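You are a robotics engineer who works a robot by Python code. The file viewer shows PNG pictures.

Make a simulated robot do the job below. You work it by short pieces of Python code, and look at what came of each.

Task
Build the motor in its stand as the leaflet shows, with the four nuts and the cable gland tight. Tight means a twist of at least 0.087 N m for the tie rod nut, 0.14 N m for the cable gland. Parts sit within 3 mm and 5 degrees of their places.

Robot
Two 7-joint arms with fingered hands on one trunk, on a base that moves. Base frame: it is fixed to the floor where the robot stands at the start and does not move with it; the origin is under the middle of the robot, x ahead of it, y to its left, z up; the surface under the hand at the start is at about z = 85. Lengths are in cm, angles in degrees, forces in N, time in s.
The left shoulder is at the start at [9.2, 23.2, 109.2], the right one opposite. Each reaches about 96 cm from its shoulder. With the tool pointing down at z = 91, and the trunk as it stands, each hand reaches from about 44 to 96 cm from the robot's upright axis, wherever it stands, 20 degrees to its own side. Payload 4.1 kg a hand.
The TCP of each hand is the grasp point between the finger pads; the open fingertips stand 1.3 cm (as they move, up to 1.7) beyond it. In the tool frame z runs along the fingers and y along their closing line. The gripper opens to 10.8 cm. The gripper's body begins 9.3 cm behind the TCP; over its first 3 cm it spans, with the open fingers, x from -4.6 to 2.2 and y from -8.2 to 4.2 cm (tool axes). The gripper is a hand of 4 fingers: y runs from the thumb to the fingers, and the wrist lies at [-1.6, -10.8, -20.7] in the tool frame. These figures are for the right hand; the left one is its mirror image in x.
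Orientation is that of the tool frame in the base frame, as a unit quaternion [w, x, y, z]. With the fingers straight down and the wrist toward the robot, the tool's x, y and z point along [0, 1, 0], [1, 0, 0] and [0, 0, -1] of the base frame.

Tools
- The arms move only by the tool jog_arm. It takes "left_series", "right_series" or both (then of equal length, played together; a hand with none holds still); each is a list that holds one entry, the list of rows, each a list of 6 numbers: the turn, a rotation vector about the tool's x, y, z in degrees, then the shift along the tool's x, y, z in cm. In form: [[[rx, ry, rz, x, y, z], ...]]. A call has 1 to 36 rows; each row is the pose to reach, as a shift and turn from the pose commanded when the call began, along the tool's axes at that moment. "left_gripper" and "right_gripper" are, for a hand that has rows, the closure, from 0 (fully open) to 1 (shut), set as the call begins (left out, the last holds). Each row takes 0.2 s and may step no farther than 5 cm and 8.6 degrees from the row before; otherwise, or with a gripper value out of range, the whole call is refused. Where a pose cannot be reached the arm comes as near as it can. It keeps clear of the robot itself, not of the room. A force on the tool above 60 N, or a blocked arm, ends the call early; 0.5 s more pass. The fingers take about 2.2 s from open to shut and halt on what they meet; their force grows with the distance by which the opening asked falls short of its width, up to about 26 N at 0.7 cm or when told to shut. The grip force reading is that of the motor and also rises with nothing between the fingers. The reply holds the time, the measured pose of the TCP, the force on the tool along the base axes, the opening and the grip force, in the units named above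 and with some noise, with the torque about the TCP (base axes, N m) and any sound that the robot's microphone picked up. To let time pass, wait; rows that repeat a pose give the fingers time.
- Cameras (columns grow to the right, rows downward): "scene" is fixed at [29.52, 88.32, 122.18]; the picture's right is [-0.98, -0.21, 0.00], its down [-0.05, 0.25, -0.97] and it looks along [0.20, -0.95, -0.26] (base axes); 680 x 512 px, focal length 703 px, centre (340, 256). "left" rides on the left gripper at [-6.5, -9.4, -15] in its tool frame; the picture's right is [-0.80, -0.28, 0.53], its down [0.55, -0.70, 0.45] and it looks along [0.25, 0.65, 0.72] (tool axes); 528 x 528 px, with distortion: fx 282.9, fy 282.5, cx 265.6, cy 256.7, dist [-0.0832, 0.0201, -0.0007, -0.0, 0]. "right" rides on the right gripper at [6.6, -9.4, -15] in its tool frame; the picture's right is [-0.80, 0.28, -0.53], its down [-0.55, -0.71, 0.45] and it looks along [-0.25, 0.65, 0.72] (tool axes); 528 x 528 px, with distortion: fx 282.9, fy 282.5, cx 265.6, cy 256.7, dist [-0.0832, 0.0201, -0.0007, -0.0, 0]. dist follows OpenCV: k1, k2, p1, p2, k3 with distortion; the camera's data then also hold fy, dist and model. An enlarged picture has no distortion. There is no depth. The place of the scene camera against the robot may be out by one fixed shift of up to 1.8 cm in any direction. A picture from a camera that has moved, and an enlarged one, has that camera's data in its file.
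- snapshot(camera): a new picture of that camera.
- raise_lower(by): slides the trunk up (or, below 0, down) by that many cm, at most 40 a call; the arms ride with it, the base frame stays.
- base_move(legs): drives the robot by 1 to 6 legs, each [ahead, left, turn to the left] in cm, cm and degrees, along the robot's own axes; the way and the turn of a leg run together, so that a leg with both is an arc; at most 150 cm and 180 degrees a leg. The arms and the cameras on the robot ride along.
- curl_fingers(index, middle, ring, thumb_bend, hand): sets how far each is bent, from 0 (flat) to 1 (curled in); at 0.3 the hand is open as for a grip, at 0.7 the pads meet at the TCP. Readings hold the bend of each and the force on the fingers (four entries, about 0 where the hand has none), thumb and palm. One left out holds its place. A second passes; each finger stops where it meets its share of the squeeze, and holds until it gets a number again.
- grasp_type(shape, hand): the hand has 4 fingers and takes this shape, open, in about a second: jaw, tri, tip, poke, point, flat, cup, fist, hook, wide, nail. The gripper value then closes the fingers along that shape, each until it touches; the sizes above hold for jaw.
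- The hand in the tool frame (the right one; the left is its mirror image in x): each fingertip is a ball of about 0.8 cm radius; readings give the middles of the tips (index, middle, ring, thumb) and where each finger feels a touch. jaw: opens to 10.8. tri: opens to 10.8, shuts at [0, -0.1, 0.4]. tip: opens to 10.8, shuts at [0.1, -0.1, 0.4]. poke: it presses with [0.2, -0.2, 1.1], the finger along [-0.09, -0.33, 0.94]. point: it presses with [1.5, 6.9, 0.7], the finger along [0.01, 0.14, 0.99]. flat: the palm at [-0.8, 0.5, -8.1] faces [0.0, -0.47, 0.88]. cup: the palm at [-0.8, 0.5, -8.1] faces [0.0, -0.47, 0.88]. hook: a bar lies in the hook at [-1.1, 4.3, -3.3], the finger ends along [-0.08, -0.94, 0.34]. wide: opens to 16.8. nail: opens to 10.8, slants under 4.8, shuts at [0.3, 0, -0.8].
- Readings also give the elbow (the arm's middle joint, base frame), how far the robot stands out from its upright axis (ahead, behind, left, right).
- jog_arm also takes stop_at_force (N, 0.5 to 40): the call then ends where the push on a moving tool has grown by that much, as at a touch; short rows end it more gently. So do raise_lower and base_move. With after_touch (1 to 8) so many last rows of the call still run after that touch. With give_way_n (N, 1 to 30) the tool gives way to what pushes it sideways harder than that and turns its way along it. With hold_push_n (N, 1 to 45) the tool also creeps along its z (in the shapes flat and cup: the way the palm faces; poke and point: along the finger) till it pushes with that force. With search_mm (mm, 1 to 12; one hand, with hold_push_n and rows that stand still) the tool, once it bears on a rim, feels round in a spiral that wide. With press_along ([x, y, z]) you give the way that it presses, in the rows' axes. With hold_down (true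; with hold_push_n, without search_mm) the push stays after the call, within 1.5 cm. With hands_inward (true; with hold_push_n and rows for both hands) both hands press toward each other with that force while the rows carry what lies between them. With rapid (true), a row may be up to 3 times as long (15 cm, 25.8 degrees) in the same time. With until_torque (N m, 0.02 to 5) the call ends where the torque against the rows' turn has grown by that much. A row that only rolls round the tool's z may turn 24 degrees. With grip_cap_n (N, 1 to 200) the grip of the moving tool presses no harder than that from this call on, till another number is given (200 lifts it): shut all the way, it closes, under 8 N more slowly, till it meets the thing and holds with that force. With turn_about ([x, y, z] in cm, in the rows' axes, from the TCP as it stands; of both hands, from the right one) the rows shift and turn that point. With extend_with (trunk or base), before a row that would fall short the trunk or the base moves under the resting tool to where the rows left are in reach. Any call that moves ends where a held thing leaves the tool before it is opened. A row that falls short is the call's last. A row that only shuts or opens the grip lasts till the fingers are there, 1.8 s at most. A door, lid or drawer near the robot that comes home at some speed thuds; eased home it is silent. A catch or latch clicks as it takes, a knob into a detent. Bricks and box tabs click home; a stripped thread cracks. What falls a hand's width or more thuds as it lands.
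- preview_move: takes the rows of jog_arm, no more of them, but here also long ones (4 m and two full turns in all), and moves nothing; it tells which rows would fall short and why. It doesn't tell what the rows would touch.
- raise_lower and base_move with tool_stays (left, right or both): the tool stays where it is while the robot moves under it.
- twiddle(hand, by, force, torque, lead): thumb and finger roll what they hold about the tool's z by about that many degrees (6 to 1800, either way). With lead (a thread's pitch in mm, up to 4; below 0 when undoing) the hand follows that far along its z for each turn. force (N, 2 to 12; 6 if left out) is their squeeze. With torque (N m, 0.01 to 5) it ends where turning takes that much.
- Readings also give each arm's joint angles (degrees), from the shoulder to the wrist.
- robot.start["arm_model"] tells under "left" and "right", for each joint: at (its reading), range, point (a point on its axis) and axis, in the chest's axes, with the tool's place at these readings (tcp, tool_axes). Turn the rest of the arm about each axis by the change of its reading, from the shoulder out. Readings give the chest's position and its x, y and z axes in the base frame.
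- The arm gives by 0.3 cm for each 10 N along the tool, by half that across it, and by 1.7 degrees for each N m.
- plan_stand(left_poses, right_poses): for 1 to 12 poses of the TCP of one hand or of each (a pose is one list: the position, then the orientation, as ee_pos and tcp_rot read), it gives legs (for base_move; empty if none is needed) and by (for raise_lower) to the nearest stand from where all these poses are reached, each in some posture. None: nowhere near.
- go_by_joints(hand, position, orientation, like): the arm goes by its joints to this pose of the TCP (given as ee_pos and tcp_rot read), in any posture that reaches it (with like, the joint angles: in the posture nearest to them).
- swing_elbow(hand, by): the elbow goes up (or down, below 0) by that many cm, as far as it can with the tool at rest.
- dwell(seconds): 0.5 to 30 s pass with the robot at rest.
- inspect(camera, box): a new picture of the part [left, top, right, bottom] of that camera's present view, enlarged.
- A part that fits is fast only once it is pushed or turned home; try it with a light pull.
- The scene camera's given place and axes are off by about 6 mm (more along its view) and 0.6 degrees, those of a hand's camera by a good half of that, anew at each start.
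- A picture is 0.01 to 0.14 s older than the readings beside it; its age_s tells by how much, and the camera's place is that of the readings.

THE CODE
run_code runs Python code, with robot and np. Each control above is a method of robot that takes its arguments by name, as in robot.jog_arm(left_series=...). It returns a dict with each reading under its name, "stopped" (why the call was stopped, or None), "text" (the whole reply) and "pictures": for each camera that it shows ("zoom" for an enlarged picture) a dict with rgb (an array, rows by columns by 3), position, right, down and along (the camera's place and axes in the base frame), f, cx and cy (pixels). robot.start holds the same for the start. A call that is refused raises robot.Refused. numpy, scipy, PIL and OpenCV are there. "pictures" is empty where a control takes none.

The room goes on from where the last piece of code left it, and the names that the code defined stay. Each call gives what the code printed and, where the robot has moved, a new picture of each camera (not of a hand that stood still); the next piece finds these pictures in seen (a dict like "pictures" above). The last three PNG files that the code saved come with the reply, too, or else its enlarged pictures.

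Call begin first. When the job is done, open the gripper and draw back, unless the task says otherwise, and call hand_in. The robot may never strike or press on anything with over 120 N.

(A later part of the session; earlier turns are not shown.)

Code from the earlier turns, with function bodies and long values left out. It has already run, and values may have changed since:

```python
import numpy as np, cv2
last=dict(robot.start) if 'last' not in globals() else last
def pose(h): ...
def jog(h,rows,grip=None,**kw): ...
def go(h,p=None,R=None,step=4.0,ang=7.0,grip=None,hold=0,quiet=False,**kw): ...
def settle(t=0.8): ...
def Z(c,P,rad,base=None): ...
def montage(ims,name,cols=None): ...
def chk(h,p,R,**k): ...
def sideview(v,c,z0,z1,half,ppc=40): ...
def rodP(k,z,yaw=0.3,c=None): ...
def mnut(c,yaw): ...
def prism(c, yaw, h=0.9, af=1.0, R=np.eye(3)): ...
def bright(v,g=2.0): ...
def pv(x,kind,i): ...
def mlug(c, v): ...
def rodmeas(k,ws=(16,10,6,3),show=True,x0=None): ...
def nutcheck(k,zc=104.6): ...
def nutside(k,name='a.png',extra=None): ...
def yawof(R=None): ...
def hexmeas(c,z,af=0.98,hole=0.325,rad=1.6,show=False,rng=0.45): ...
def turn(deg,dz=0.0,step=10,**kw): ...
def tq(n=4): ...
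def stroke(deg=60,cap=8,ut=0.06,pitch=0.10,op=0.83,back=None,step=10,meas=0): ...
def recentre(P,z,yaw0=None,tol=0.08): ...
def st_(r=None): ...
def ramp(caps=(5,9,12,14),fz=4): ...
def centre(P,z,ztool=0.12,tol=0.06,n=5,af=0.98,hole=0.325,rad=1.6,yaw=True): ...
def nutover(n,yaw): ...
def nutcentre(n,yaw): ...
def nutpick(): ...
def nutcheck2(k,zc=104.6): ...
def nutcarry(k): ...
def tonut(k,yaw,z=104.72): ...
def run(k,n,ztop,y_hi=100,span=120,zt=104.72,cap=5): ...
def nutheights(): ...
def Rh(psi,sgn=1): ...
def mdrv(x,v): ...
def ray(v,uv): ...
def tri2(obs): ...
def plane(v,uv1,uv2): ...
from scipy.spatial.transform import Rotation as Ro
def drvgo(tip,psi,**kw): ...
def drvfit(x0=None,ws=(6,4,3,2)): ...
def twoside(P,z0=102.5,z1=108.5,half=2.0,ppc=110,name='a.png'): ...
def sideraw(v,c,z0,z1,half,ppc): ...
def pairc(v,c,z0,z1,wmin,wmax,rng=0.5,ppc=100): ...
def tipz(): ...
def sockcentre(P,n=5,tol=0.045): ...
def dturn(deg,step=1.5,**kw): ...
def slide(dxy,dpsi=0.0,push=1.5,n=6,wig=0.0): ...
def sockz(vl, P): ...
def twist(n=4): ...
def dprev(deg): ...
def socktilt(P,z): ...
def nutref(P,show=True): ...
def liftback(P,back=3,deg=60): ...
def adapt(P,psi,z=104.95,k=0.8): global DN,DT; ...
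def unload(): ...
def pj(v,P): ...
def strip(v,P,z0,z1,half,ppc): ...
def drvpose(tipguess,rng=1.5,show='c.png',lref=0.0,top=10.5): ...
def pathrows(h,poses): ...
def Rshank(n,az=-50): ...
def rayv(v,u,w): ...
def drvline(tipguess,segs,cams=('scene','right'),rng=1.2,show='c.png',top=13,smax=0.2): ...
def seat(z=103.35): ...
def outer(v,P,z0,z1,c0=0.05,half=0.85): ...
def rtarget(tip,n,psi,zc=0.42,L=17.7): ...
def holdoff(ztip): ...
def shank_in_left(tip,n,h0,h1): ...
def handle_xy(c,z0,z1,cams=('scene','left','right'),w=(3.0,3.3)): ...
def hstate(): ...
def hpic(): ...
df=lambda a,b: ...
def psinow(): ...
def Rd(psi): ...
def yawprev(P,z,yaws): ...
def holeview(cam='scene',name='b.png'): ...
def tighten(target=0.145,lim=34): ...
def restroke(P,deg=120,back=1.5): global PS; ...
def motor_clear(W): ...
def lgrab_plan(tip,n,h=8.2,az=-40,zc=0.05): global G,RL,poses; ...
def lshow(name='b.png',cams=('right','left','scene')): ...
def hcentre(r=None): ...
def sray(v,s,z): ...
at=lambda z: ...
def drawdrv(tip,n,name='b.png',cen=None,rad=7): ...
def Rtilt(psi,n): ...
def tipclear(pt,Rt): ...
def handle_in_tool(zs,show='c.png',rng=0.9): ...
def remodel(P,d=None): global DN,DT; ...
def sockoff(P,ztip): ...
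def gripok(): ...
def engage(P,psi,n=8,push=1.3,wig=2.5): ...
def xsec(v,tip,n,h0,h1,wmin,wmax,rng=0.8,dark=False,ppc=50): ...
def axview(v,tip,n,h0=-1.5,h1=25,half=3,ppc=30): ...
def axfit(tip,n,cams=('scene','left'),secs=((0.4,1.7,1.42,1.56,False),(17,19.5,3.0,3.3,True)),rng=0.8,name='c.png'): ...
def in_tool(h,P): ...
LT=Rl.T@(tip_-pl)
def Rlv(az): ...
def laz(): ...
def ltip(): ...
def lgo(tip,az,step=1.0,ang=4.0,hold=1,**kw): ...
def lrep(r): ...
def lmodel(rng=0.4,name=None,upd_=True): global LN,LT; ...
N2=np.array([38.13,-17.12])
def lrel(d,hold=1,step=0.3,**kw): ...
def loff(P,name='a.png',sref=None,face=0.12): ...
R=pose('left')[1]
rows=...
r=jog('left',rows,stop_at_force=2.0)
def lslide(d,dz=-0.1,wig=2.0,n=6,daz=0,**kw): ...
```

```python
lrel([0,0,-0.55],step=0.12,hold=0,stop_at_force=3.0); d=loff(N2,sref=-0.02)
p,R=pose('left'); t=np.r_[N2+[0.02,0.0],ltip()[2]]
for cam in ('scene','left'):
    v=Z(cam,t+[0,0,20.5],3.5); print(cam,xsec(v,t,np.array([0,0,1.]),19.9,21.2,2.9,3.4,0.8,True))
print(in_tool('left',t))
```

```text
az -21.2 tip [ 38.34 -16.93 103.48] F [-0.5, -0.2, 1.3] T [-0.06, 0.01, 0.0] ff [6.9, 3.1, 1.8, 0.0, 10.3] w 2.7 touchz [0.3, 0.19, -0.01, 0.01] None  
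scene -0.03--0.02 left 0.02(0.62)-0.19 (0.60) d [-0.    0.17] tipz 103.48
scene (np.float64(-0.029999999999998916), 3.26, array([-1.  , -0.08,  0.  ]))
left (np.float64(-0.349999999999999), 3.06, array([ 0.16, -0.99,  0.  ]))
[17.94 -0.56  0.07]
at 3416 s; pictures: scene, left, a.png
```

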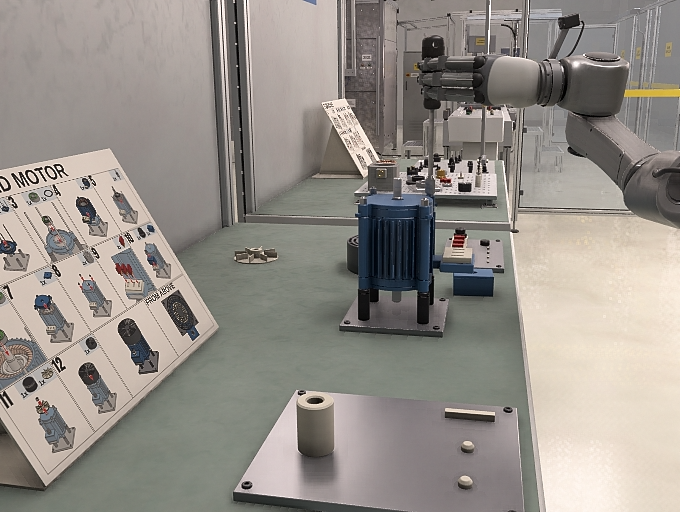

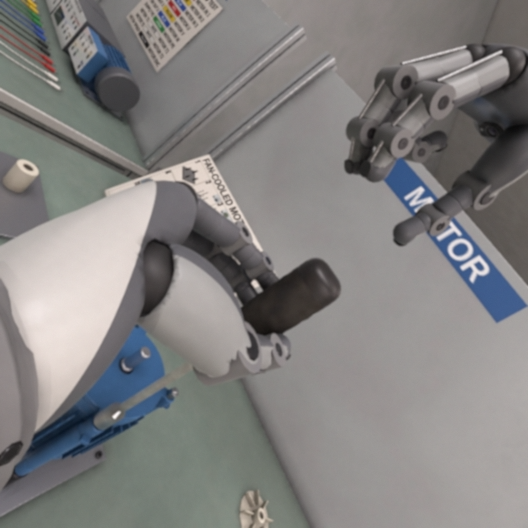

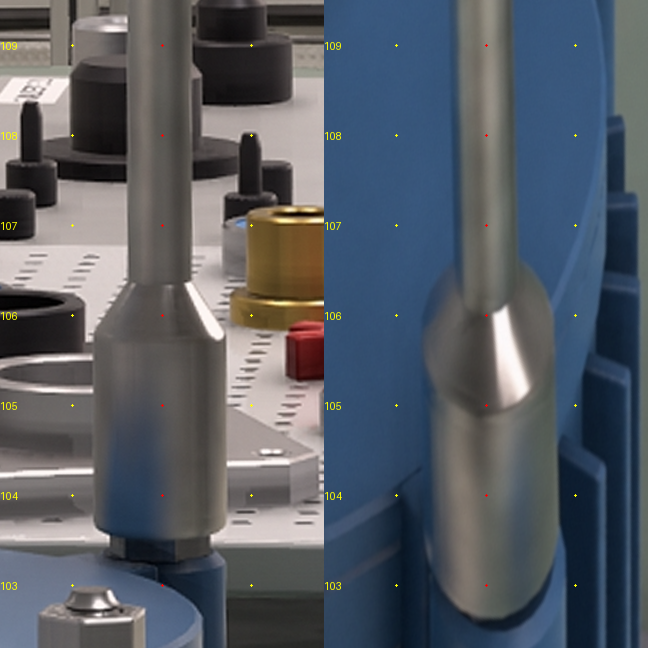

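```python
LT=np.array([17.94,-0.54,0.07]); LN=np.array([0,-0.25,0.02])-LT; LN/=np.linalg.norm(LN)
def ltwist(n=3):
    v=[];Fs=[];Ts=[]
    for i in range(n):
        r=settle(0.5); p,R=pose('left'); rr=-(R@LT)/100; F=np.array(r['left_mean force']); T=np.array(r['left_torque']); Fs.append(F); Ts.append(T); v.append(T[2]+np.cross(rr,F)[2])
    return float(np.mean(v)),np.mean(Fs,0),np.mean(Ts,0)
def lturn(deg,step=2.0,dz=0.0,**kw):
    R=pose('left')[1]; ax=R.T@np.array([0,0,-1.]); n=max(1,int(np.ceil(abs(deg)/step)))
    rows=[[float(a) for a in np.r_[ax*deg*(i+1)/n,-ax*dz*(i+1)/n]] for i in range(n)]
    r=jog('left',rows,turn_about=[float(a) for a in LT],**kw); lrep(r); return r
R=pose('left')[1]; R1=Rlv(laz()); rv=np.degrees(Ro.from_matrix(R.T@R1).as_rotvec()); print(rv)
r=jog('left',[[float(a) for a in rv*f]+[0,0,0] for f in (0.5,1)],turn_about=[float(a) for a in LT]); lrep(r)
print(ltwist(2))
r=lturn(45,step=3,until_torque=0.08); print(ltwist(2))
vs,vl=twoside(N2,102.3,109.5,1.8,90)
```

```text
[-0.    0.13  0.77]
az -21.1 tip [ 38.12 -16.95 103.58] F [-0.3, -1.0, -0.7] T [-0.03, 0.03, -0.01] ff [6.6, 3.2, 2.1, 0.1, 10.1] w 2.7 touchz [0.25, 0.26, 0.01, 0.0] None  
(0.014696832095766933, array([ 0.12, -0.19,  0.18]), array([-0.04,  0.04,  0.01]))
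az -32.5 tip [ 38.12 -17.15 103.55] F [-0.2, -1.2, -0.8] T [-0.04, 0.03, 0.03] ff [6.4, 3.1, 2.0, 0.1, 10.8] w 2.72 touchz [0.26, 0.31, -0.07, -0.08] stopped in row 5 (left hand): the torque grew by the amount asked; the commanded pose is now the measured one  
(0.05888238604736346, array([ 0.29, -0.64, -0.04]), array([-0.03,  0.06,  0.06]))
at 3421 s; pictures: scene, left, a.png
```

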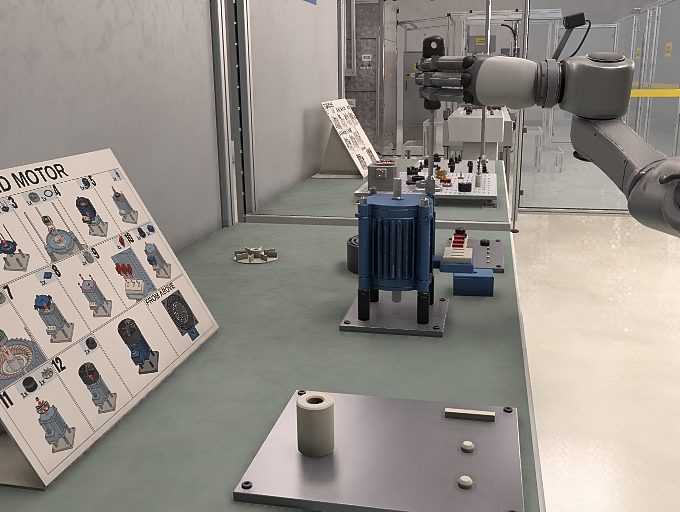

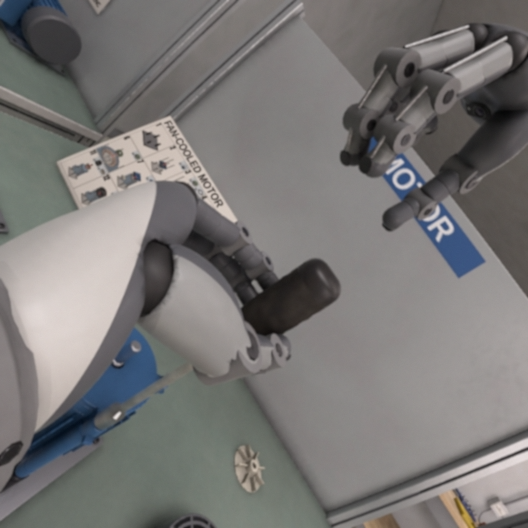

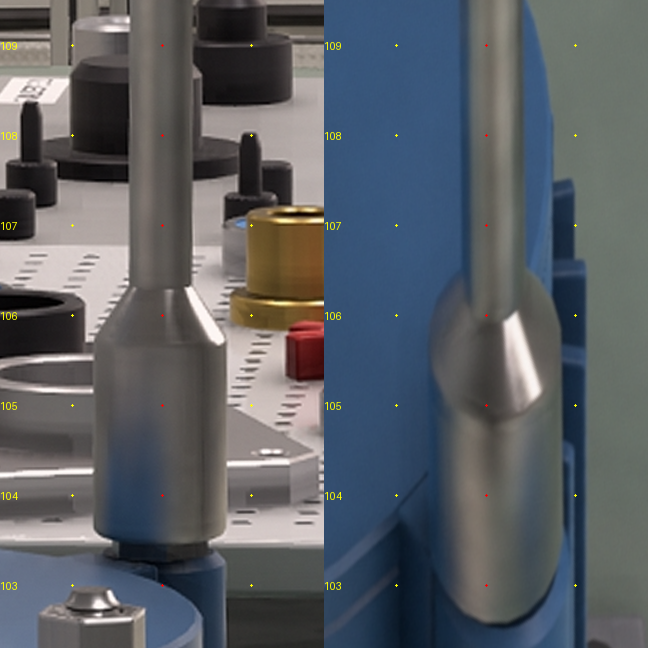

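```python
for i in range(7):
    r=lturn(8,step=2.7); t,F,T=ltwist(2); print('   twist %.3f'%t,F,T)
    tz=[x[2] for x in r.get('left_touch') if x]
    if t>0.135 or min(tz)<-0.6 or max(tz)>0.75 or np.linalg.norm(F[:2])>2: break
vs,vl=twoside(N2,102.3,109.5,1.8,90)
```

```text
az -40.3 tip [ 38.15 -17.2  103.44] F [-0.9, -0.8, -0.3] T [-0.01, 0.0, 0.08] ff [6.3, 2.7, 2.2, 0.1, 11.2] w 2.72 touchz [0.25, 0.27, 0.01, -0.04] None  
   twist 0.075 [ 0.08 -0.26 -0.9 ] [-0.02  0.01  0.08]
az -48.4 tip [ 38.1  -17.19 103.44] F [-0.3, -0.7, -0.7] T [-0.04, 0.04, 0.07] ff [6.5, 2.7, 2.1, 0.0, 11.7] w 2.67 touchz [0.27, 0.3, 0.0, 0.03] None  
   twist 0.125 [ 0.12 -0.26  0.27] [-0.04  0.03  0.12]
az -56.2 tip [ 38.08 -17.19 103.43] F [-0.3, -0.6, -0.1] T [0.01, 0.03, 0.13] ff [6.5, 2.8, 2.1, 0.1, 11.8] w 2.7 touchz [0.35, 0.25, -0.1, 0.03] None  
   twist 0.104 [ 0.15 -0.33  0.53] [0.   0.04 0.1 ]
az -64.1 tip [ 38.19 -17.1  103.48] F [0.6, -0.3, -2.8] T [-0.02, 0.04, 0.1] ff [7.0, 2.4, 2.0, 0.0, 12.5] w 2.73 touchz [0.37, 0.29, -0.05, 0.01] None  
   twist 0.108 [ 0.29 -0.77 -3.57] [0.03 0.01 0.11]
az -72.2 tip [ 38.19 -17.12 103.43] F [-0.4, -0.7, 1.8] T [-0.02, 0.06, 0.14] ff [6.8, 2.4, 1.9, 0.1, 12.3] w 2.73 touchz [0.29, 0.37, -0.11, 0.0] None  
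   twist 0.149 [-0.22 -0.86  2.5 ] [-0.03  0.05  0.15]
at 3431 s; pictures: scene, left, a.png
```

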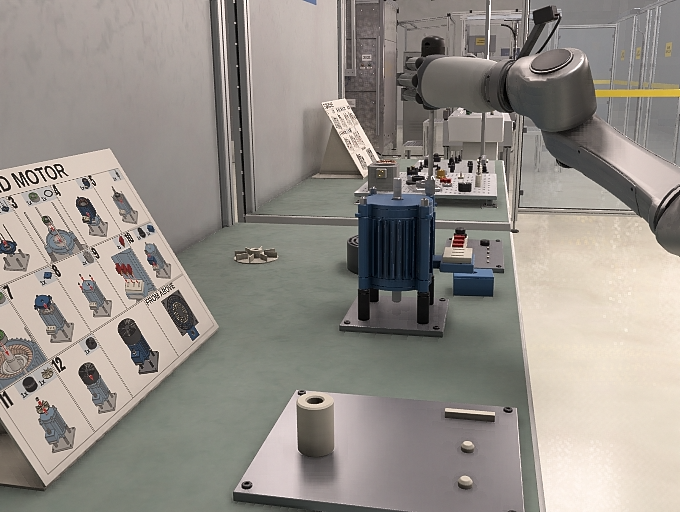

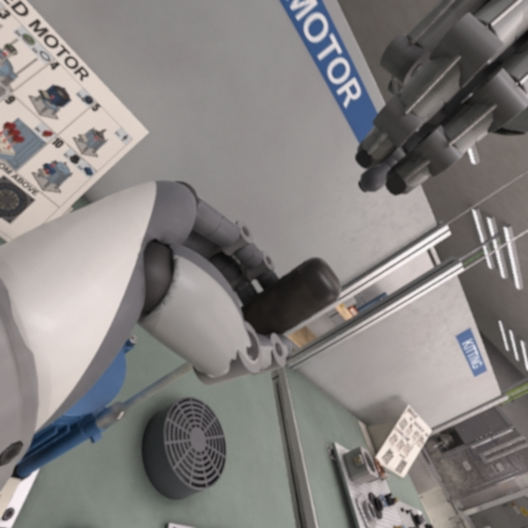

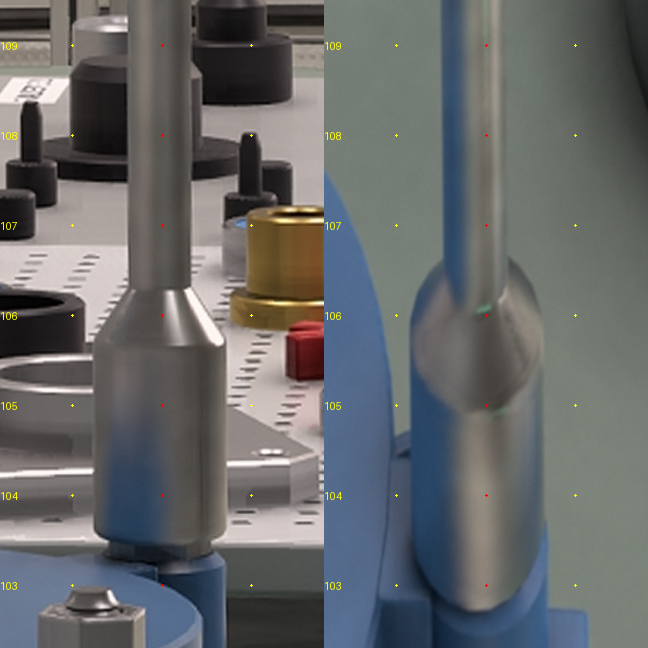

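```python
t,F,T=ltwist(5); print('twist',t,F,T)
r=lturn(-4,step=2); t,F,T=ltwist(2); print('after unload',t,F,T)
lmodel(name='c.png',upd_=False)
```

```text
twist 0.11674895353281681 [-0.15 -0.88  2.59] [-0.03  0.04  0.12]
az -68.4 tip [ 38.11 -17.01 103.44] F [0.5, -1.0, 0.4] T [-0.02, 0.02, 0.03] ff [7.1, 2.2, 2.1, 0.0, 10.1] w 2.69 touchz [0.22, 0.29, 0.02, -0.12] None  
after unload 0.004946037421557461 [-0.23 -0.41  0.11] [-0.02  0.04  0.  ]
scene h 0.4 off -0.05 w 1.42 | left h 0.4 off 0.03 w 1.46 | 
scene h 19.9 off -0.03 w 3.38 | left h 19.9 off -0.13 w 3.10 | 
tip [ 38.19 -17.15 103.44] n [-0.01  0.02  1.  ]
LT [17.94 -0.52  0.18] LN [-99.97   1.86  -1.45] at grip [ 0.   -0.19 -0.08]
at 3436 s; pictures: scene, left, c.png
```

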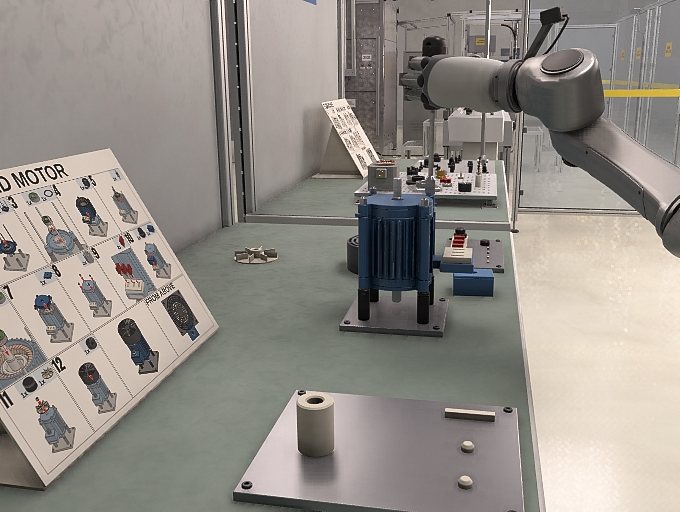

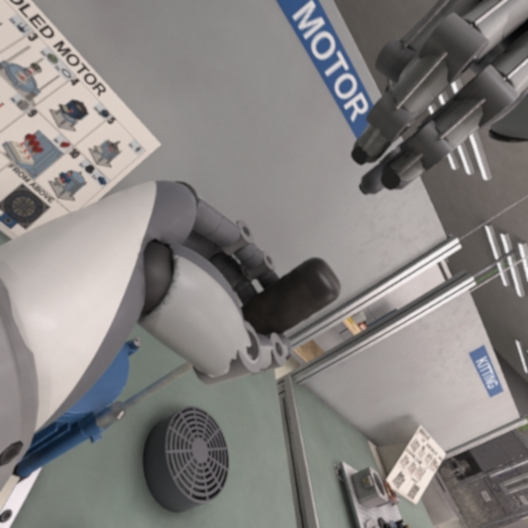

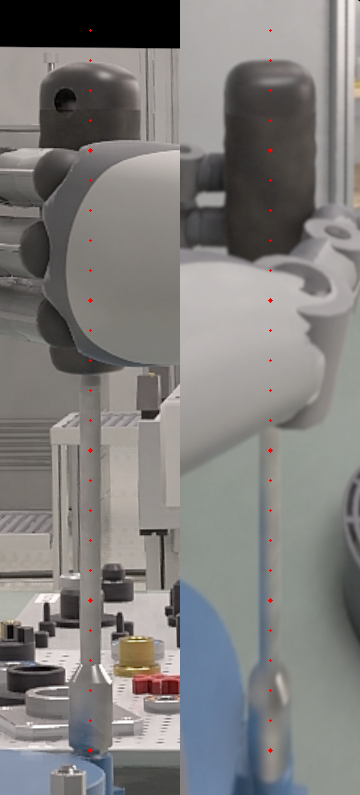

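```python
r=lturn(14,step=2.4); t,F,T=ltwist(5); print('twist',t,F,T)
r=lturn(-4.5,step=2.3); t,F,T=ltwist(2); print('after unload',t,F,T)
az2=laz()
if abs(t)<0.05:
    r=lrel([0,0,2.0],step=0.25,hold=0,stop_at_force=5)
    lmodel(name='c.png')
    v=Z('scene',ltip()+[0,0,21.5],3.0); p,R=pose('left'); a=axview(v,ltip(),R@LN,19.5,23.5,2,100)
    b=sideview(Z('scene',[38.1,-17.1,104],1.5),N2,102.8,105,1.2,180); c=sideview(Z('scene',[46.84,-17.07,104],1.5),[46.84,-17.07],102.8,105,1.2,180)
    montage([a,b,c],'a.png',3)
    hexmeas([38.1,-17.1],104.25,rng=0.4); hexmeas([46.84,-17.07],104.25,rng=0.4)
```

```text
az -82.3 tip [ 38.21 -17.1  103.6 ] F [0.4, -1.1, -1.4] T [-0.03, 0.01, 0.16] ff [6.8, 2.1, 1.9, 0.0, 12.5] w 2.69 touchz [0.33, 0.29, -0.14, 0.0] None  
twist 0.14994869094349927 [-0.07 -0.81 -3.49] [-0.01  0.03  0.15]
az -77.9 tip [ 38.2  -17.12 103.43] F [0.4, -0.1, -0.1] T [0.01, -0.03, 0.01] ff [7.4, 1.8, 2.1, 0.0, 10.6] w 2.67 touchz [0.24, 0.3, -0.17, -0.11] None  
after unload 0.0244856313803418 [ 0.04 -0.24 -0.57] [-0.04  0.    0.03]
az -77.9 tip [ 38.16 -17.04 103.79] F [-0.7, -0.4, 0.6] T [-0.03, 0.03, 0.03] ff [6.7, 2.6, 1.9, 0.1, 10.2] w 2.66 touchz [0.29, 0.28, -0.06, -0.12] stopped in row 4 (left hand): the force on the tool changed by as much as was asked; the commanded pose now lies on the row's line, as far along as the tool got  
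scene h 0.4 off -0.03 w 1.42 | left h 0.4 off 0.06 w 1.48 | 
scene h 19.9 off 0.04 w 3.36 | left h 19.9 off 0.04 w 3.24 | 
tip [ 38.21 -17.18 103.79] n [-0.01  0.01  1.  ]
LT [17.94 -0.52  0.21] LN [-99.99   1.34  -0.92] at grip [ 0.   -0.28  0.05]
hex [ 38.5  -16.94  48.  ] score 3.12 in tool [-0.78  1.1  28.32] yaw 146.0
hex [ 46.59 -16.98  30.  ] score 6.21 in tool [-5.27 -5.63 28.06] yaw 146.0
at 3444 s; pictures: scene, left, c.png, a.png
```

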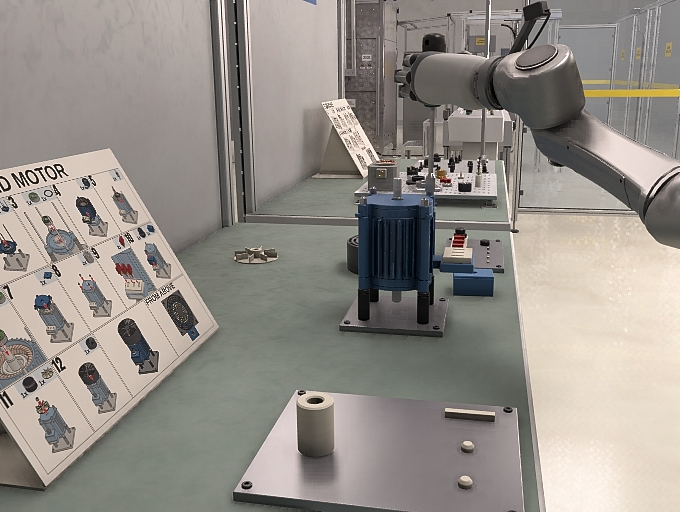

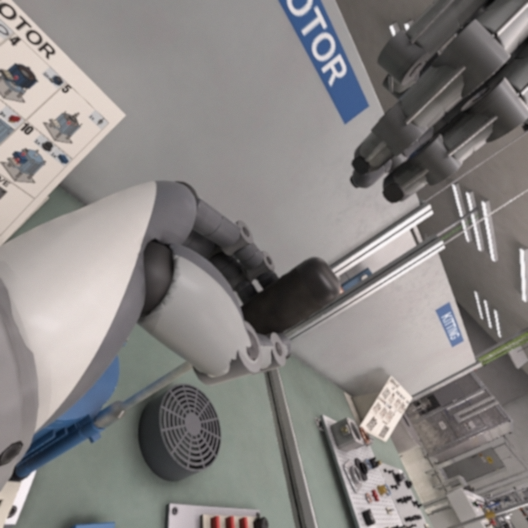

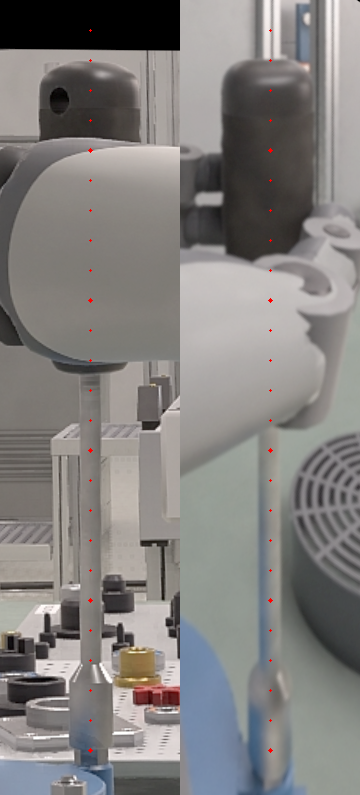

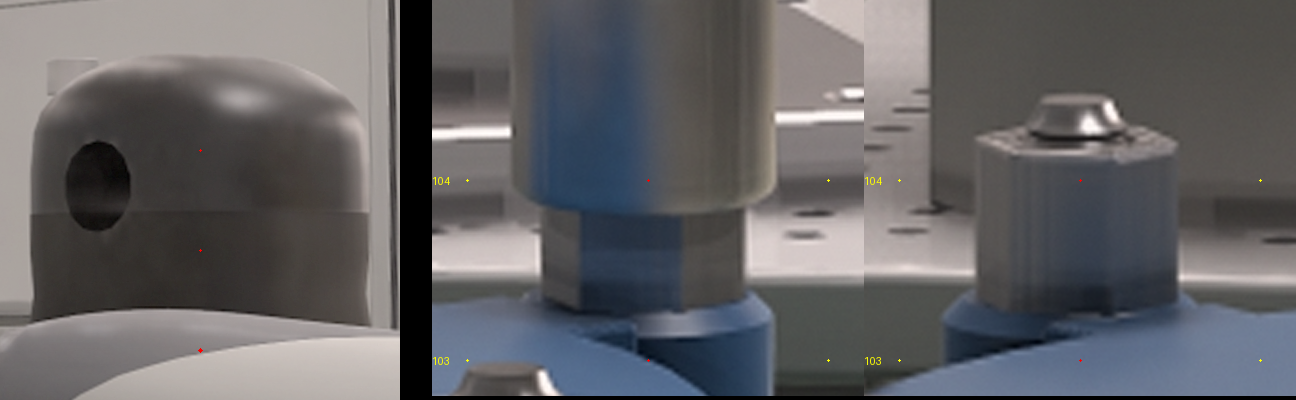

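```python
N3=np.array([46.86,-17.07])
chk('left',[46.84,-17.07,121.5],Rh(-14.6)); chk('left',[46.84,-17.07,121.5],Rh(-110))
r=lturn(-1.2,step=1.2)
r=lrel([0,0,1.0],step=0.2,hold=0,stop_at_force=6)
if ltip()[2]>104.5:
    lmodel(name=None)
    r=lgo([40,-18.5,105.8],-60,step=1.0,ang=4,hold=0)
    r=lgo([N3[0],N3[1],105.6],-14.6,step=0.8,ang=4,hold=0)
    lrel([0,0,-0.35],hold=1)
    lmodel(name=None)
    vs,vl=twoside(N3,102.3,109.5,1.8,90)
```

```text
chk [ 46.84 -17.07 121.5 ] q [ 43. -11. -43.  65. -65. -79. 171.] e0.00 m1 minz 116.4 elbow [  5.   4. 111.]
chk [ 46.84 -17.07 121.5 ] q [ 76.  33. -98.  70.  55.  35. 122.] e0.00 m49 minz 116.4 elbow [ 18.  26. 132.]
az -76.9 tip [ 38.21 -17.19 103.78] F [-0.5, 0.3, 0.4] T [-0.04, 0.01, 0.05] ff [6.8, 2.5, 2.0, 0.1, 9.8] w 2.65 touchz [0.33, 0.29, -0.05, -0.1] None  
az -77.0 tip [ 38.32 -17.19 104.95] F [0.3, -0.5, -1.4] T [-0.03, 0.0, 0.0] ff [7.3, 3.1, 2.1, 0.0, 10.6] w 2.59 touchz [0.36, 0.33, -0.02, -0.11] None  
scene h 0.4 off 0.12 w 1.44 | left h 0.4 off 0.09 w 1.50 | 
scene h 19.9 off -0.06 w 3.36 | left h 19.9 off -0.10 w 3.08 | 
tip [ 38.19 -17.2  104.95] n [0.   0.01 1.  ]
LT [17.94 -0.65  0.19] LN [-99.97   2.31  -1.2 ] at grip [ 0.   -0.24 -0.02]
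az -59.5 tip [ 40.06 -18.63 105.84] F [0.0, -0.5, -0.9] T [-0.01, -0.01, 0.04] ff [7.0, 3.0, 1.9, 0.0, 9.9] w 2.52 touchz [0.31, 0.23, 0.04, -0.04] None  
az -14.9 tip [ 46.64 -16.96 105.59] F [-0.2, -0.7, -0.7] T [-0.02, 0.02, 0.0] ff [6.7, 3.4, 1.8, 0.0, 10.0] w 2.52 touchz [0.31, 0.3, 0.03, -0.1] None  
az -14.9 tip [ 46.78 -16.84 105.11] F [0.1, 0.0, -1.1] T [-0.02, 0.02, 0.01] ff [6.8, 3.5, 1.8, 0.0, 10.1] w 2.52 touchz [0.31, 0.29, -0.05, -0.14] None  
scene h 0.4 off 0.07 w 1.50 | left h 0.4 off -0.13 w 1.46 | 
scene h 19.9 off 0.20 w 3.24 | left h 19.9 off -0.18 w 3.08 | 
tip [ 46.7  -16.73 105.11] n [-0.01 -0.    1.  ]
LT [17.94 -0.57  0.09] LN [-99.96   2.19  -1.88] at grip [ 0.   -0.18 -0.25]
at 3453 s; pictures: scene, left, a.png
```

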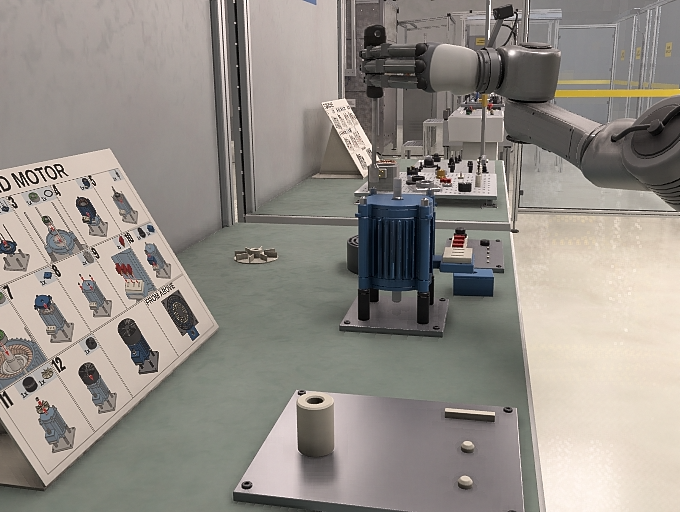

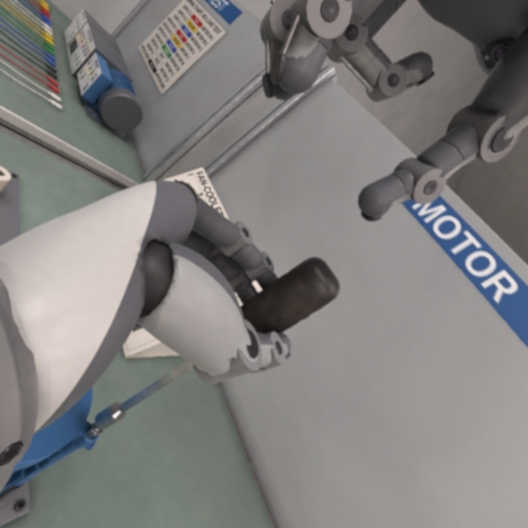

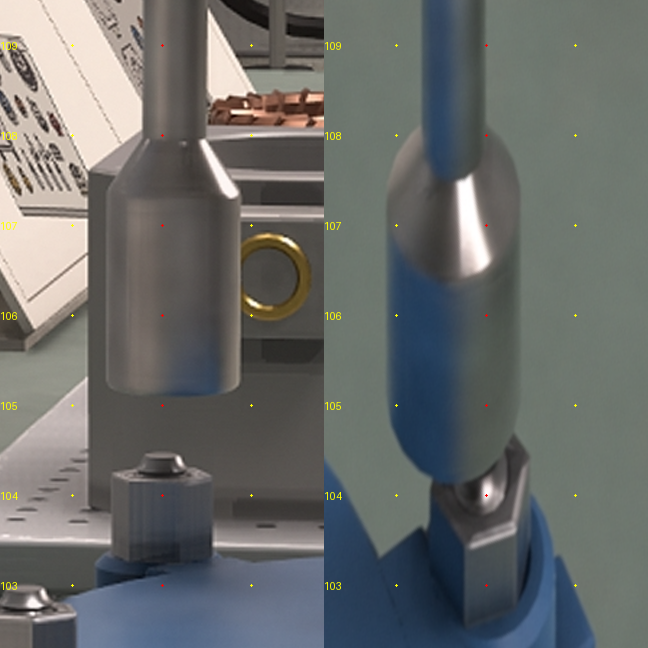

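```python
def loff(P,name='a.png',sref=None,face=0.12):
    z=ltip()[2]; vs,vl=twoside(P,102.3,109.5,1.8,90,name)
    s,w,e1=pairc(vs,P,z+0.25,z+1.6,1.42,1.52,rng=0.5)
    s2,w2,e2=pairc(vl,P,z+0.5,z+2.2,1.42,1.50,rng=0.5)
    a,wa=(sref,0) if sref is not None else pairc(vs,P,103.5,104.05,1.06,1.17,rng=0.3)[:2]
    b,wb,_=pairc(vl,P,102.72,103.05,0.53,0.60,rng=0.4); b-=face
    d=np.linalg.solve([e1[:2],e2[:2]],[s-a,s2-b]); print('scene %.2f-%.2f left %.2f(%.2f)-%.2f (%.2f)'%(s,a,s2,w2,b,wb),'d',d,'tipz %.2f'%z); return d
d=loff(N3,sref=0.0,face=0.13)
lrel(np.r_[-d*0.9,-0.25],hold=1); d=loff(N3,sref=0.0,face=0.13)
lrel(np.r_[-d*0.8,-0.3],hold=1); d=loff(N3,sref=0.0,face=0.13)
```

```text
scene 0.10-0.00 left -0.36(1.48)--0.07 (0.57) d [-0.14  0.25] tipz 105.11
az -15.0 tip [ 46.76 -17.09 105.  ] F [0.6, -0.1, -1.5] T [-0.03, -0.01, -0.03] ff [6.9, 3.4, 1.8, 0.1, 10.1] w 2.52 touchz [0.38, 0.41, -0.01, -0.08] None  
scene 0.08-0.00 left 0.02(1.47)-0.03 (0.58) d [-0.08 -0.01] tipz 105.00
az -15.0 tip [ 46.76 -17.   104.61] F [0.5, -0.4, -1.2] T [-0.01, 0.0, -0.01] ff [6.9, 3.4, 1.7, 0.1, 10.1] w 2.52 touchz [0.25, 0.36, 0.08, -0.15] None  
scene -0.03-0.00 left 0.14(1.46)-0.11 (0.57) d [ 0.03 -0.02] tipz 104.61
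at 3455 s; pictures: scene, left, a.png
```

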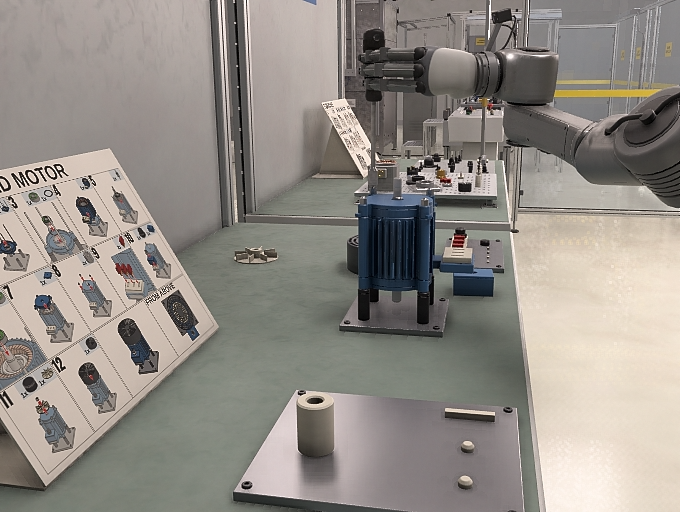

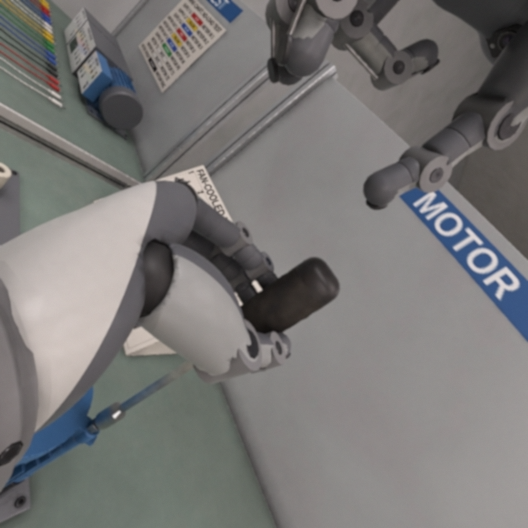

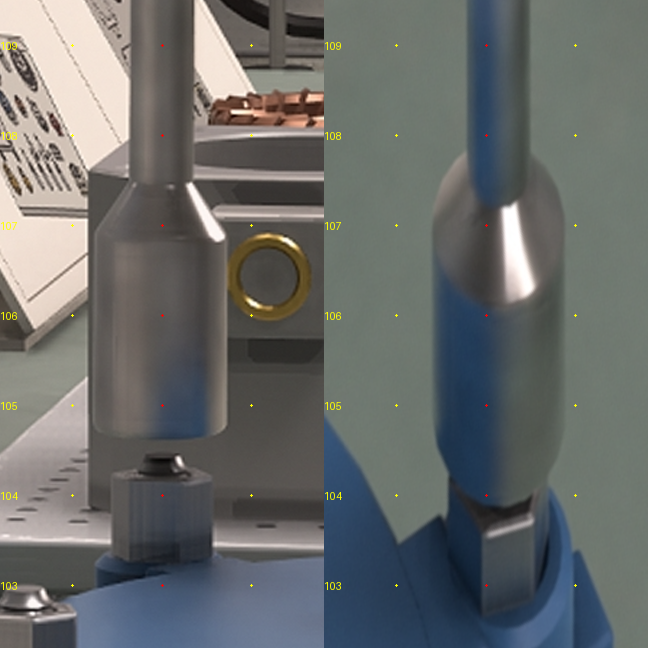

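```python
lrel([-0.02,0.02,-1.05],step=0.12,hold=0,stop_at_force=2.0); d=loff(N3,sref=0.0,face=0.13)
```

```text
az -15.0 tip [ 46.85 -17.05 104.16] F [0.0, 0.0, 0.6] T [-0.06, 0.0, -0.01] ff [6.7, 4.2, 1.8, 0.0, 11.0] w 2.56 touchz [0.3, 0.33, -0.1, -0.12] stopped in row 7 (left hand): the force on the tool changed by as much as was asked; the commanded pose now lies on the row's line, as far along as the tool got  
scene -0.05-0.00 left 0.04(1.47)--0.11 (0.58) d [ 0.08 -0.13] tipz 104.16
at 3457 s; pictures: scene, left, a.png
```

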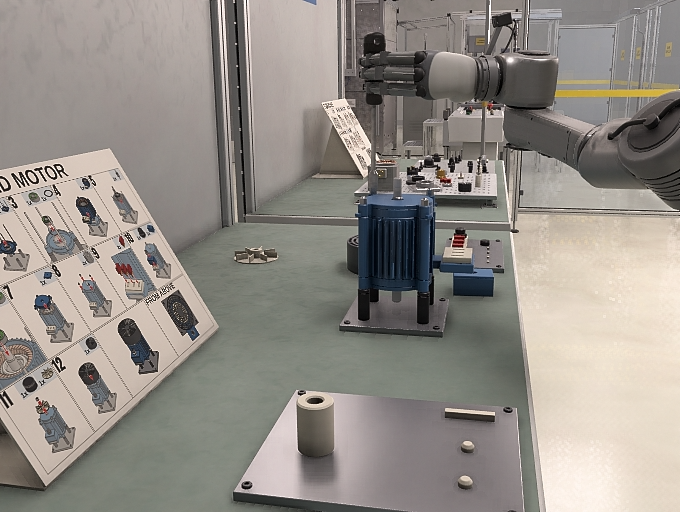

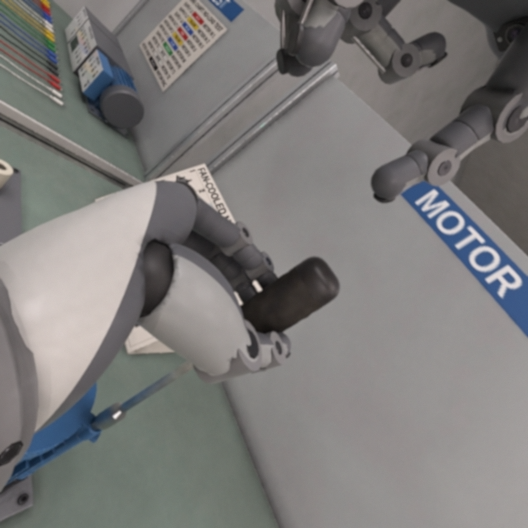

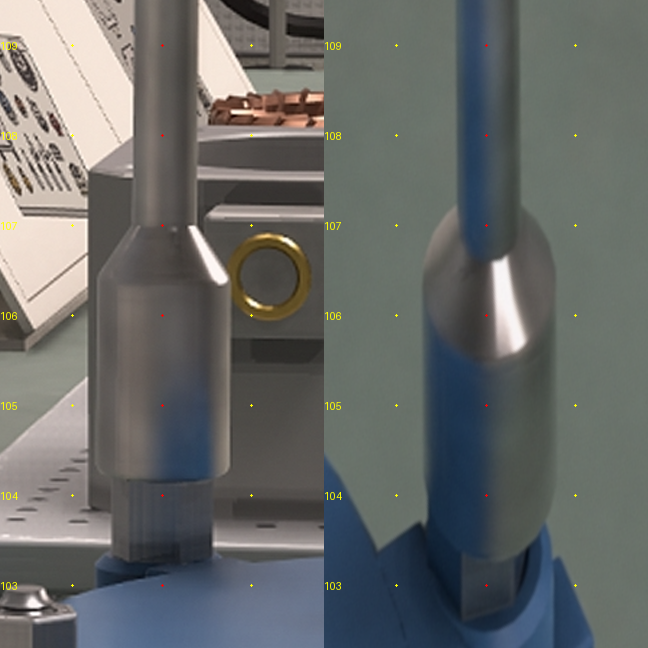

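```python
lslide([-0.02,0.2],dz=-0.1,wig=3.0,n=8); d=loff(N3,sref=0.0,face=0.13)
```

```text
az -16.3 tip [ 46.76 -16.79 104.21] F [-0.3, 0.2, 0.0] T [-0.01, -0.01, 0.0] ff [0.1, 0.0, 0.1, 0.1, 0.1] w 0.66 touchz [] stopped in row 9 (left hand): the held thing left the tool; the commanded pose is now the measured one  
scene -0.05-0.00 left 0.39(1.43)-0.07 (0.57) d [ 0.1  -0.29] tipz 104.21
at 3459 s; pictures: scene, left, a.png
```

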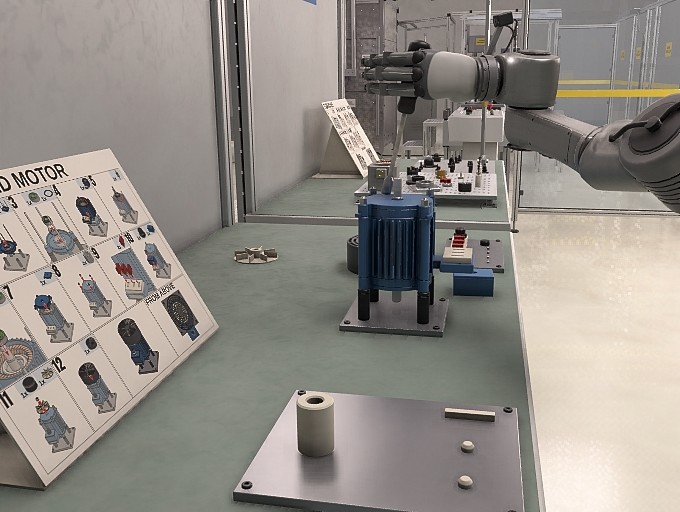

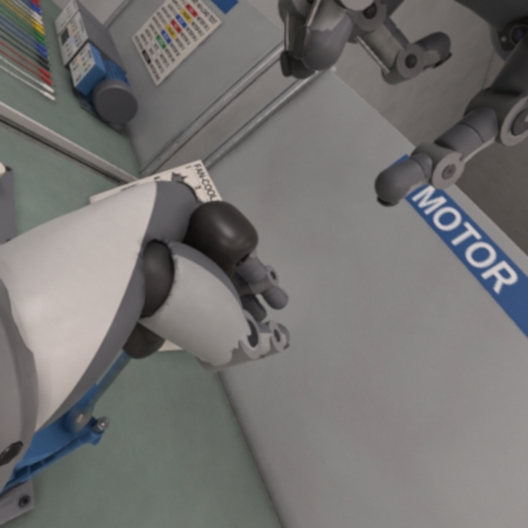

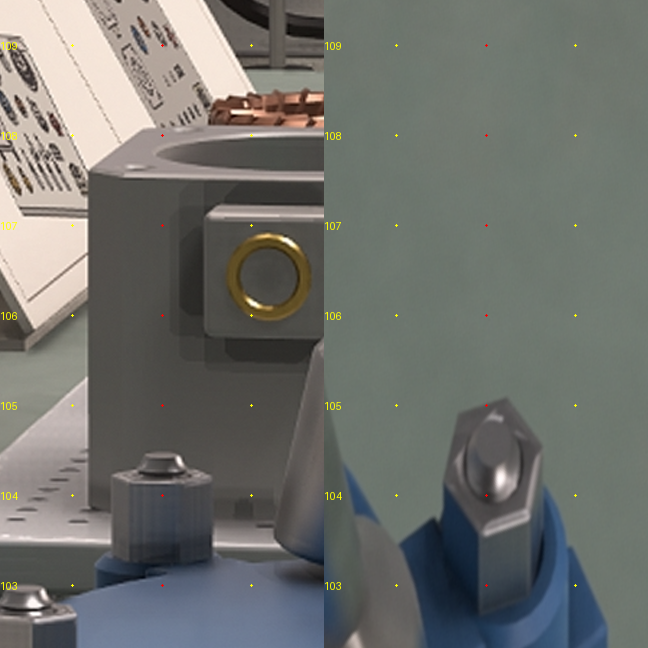

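```python
print(last['left_fingertips'],last['left_bend'],last['left_finger forces'],last['left_wrist_force'])
pl,Rl=pose('left')
ims=[Z(c,pl+Rl@np.array([0,1,-5]),7)['rgb'] for c in ('right','scene','left')]
montage(ims,'a.png',3)
ims=[Z(c,[44.5,-15.5,104.5],4)['rgb'] for c in ('right','scene','left')]
montage(ims,'b.png',3)
```

```text
[[-0.88, 0.79, 0.49], [1.01, 0.75, 0.38], [2.75, 0.9, 0.0], [-0.03, -1.67, 0.35]] [0.69, 0.7, 0.69, 0.64] [0.1, 0.0, 0.1, 0.1, 0.1, 0.0] [-0.3, 0.2, 0.0]
at 3459 s; pictures: a.png, b.png
```

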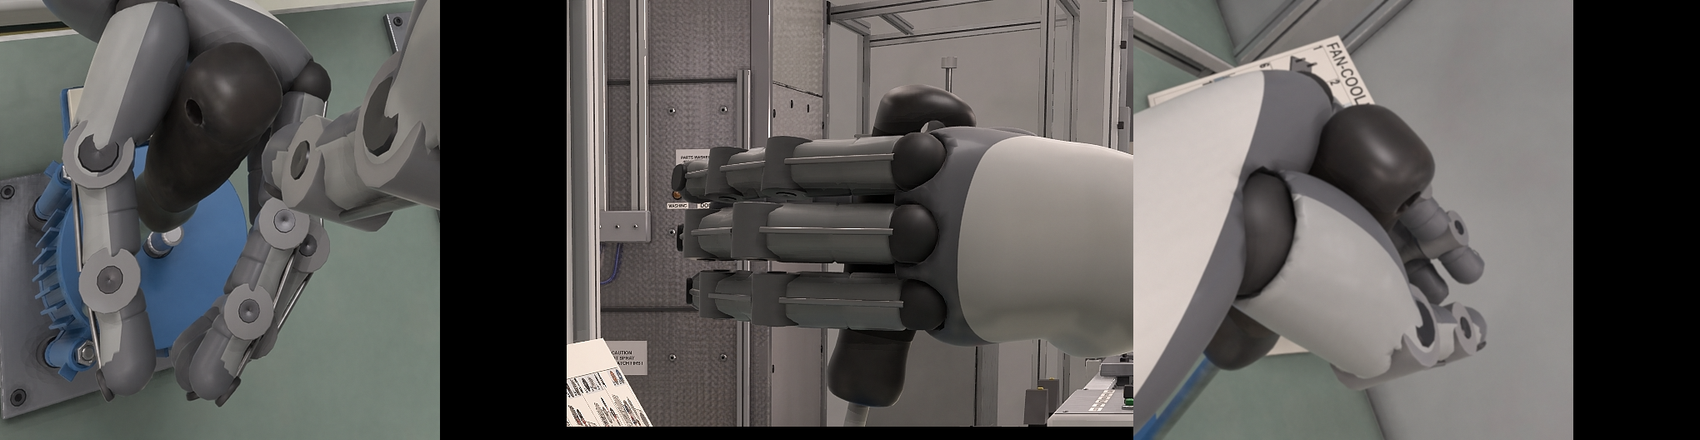

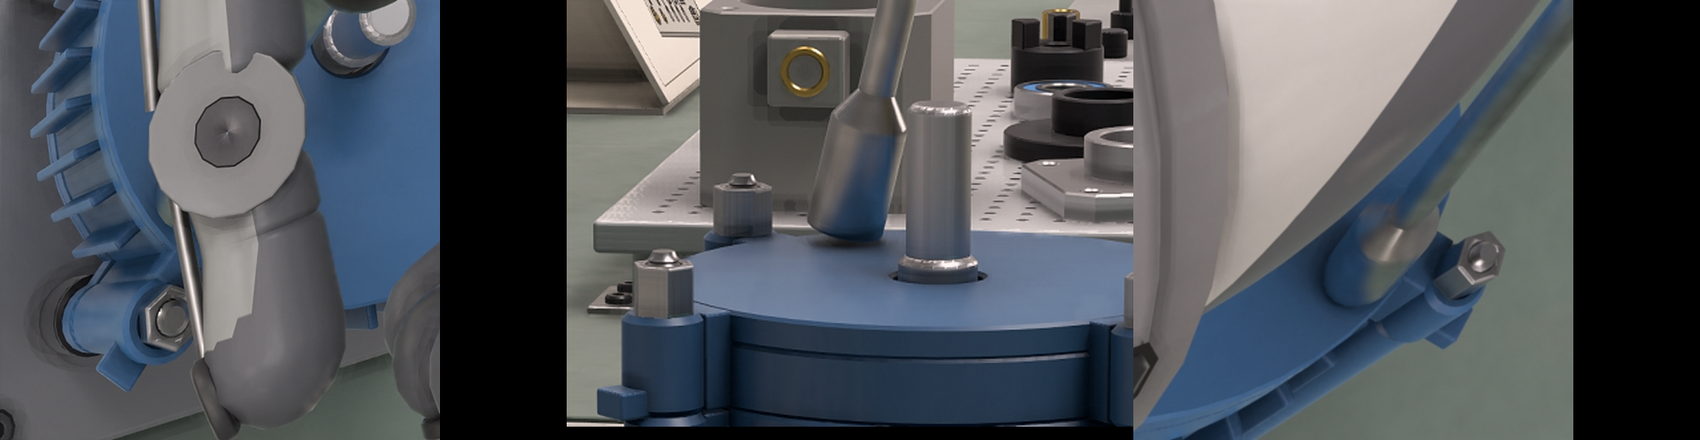

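```python
ims=[]
for k in range(4):
    P=rodP(k,104); ims.append(sideview(Z('scene',P,1.3),P,103.0,104.8,0.9,220))
    print(k,np.degrees(np.arctan2(88.3-P[1],29.5-P[0])))
montage(ims,'a.png',4)
for k in range(4): hexmeas(rodP(k,104)[:2],104.25,rng=0.4)
t0=np.array([44.8,-16.3,103.5]); n0=np.array([-0.24,0.02,0.97]); n0/=np.linalg.norm(n0)
tip_,n_=axfit(t0,n0,rng=0.9,cams=('scene','left'),secs=((0.4,1.7,1.42,1.56,False),(9.5,11.5,0.62,0.74,False)))
```

```text
0 100.14301423621706
1 95.0709606282832
2 94.67846341780648
3 99.34397233380074
hex [46.68 -8.6  56.  ] score 3.11 in tool [-12.37  -0.96  26.77] yaw 146.1
hex [38.48 -8.01 58.  ] score 1.15 in tool [-8.28  6.17 26.96] yaw 146.1
hex [ 38.39 -17.5   44.  ] score 3.53 in tool [-0.47  0.96 28.34] yaw 146.1
hex [ 46.49 -17.1   40.  ] score 6.06 in tool [-5.31 -5.53 28.01] yaw 146.1
scene h 0.4 off -0.03 w 1.50 | left h 0.4 off -0.80 w 1.52 | 
scene h 9.5 off -0.15 w 0.72 | left h 9.5 off -0.23 w 0.68 | 
tip [ 44.72 -15.3  103.46] n [-0.22 -0.04  0.97]
at 3459 s; pictures: a.png, c.png
```

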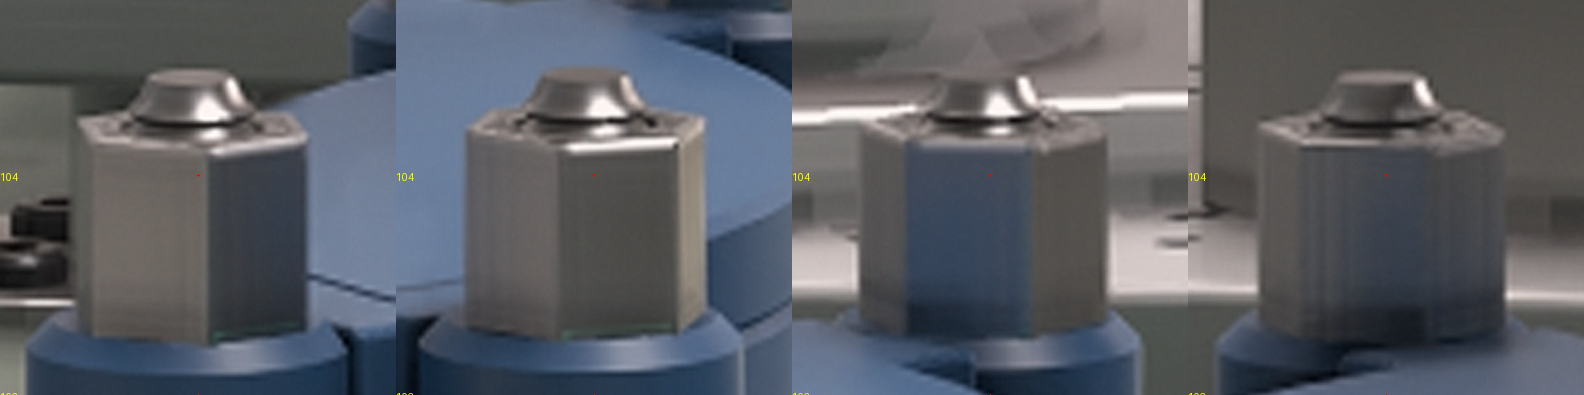

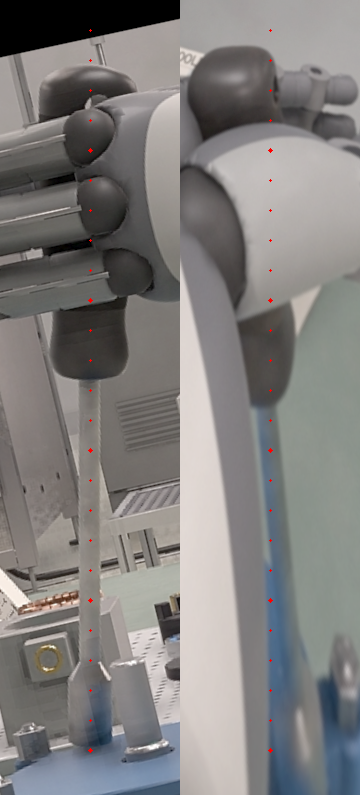

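```python
tip_=np.array([44.75,-15.9,103.46])
n1=np.array([-0.12,0.03,0.992]); n1/=np.linalg.norm(n1)
R1=Rshank(n1,-24); G=tip_+n1*18.9-R1@np.array([0,-0.3,-6.8]); print(G,pose('left')[0]); chk('left',G,R1)
r=go('left',G,R1,step=0.4,ang=1.5,hold=2)
pl,Rl=pose('left')
ims=[Z(c,pl+Rl@np.array([0,1,-5]),7)['rgb'] for c in ('right','scene','left')]
montage(ims,'a.png',3)
montage([axview(Z(cam,tip_+n1*11.5,13),tip_,n1) for cam in ('scene','left')],'c.png',2)
```

```text
[ 48.76 -17.82 123.05] [ 46.89 -16.72 122.16]
chk [ 48.76 -17.82 123.05] q [ 35. -20. -20.  65. -90. -50. 172.] e0.35 m0 minz 116.8 elbow [  0.  -0. 109.]
left p [ 48.2  -17.67 122.59] z [ 0.92 -0.37  0.08] y [0.37 0.93 0.02] F [0.8, -0.7, 0.2] T [0.0, -0.01, 0.03] w 0.02 gf 14.3 ff [0.4, 0.1, 0.0, 0.0, 0.6, 0.5] stop: None
at 3461 s; pictures: scene, left, a.png, c.png
```

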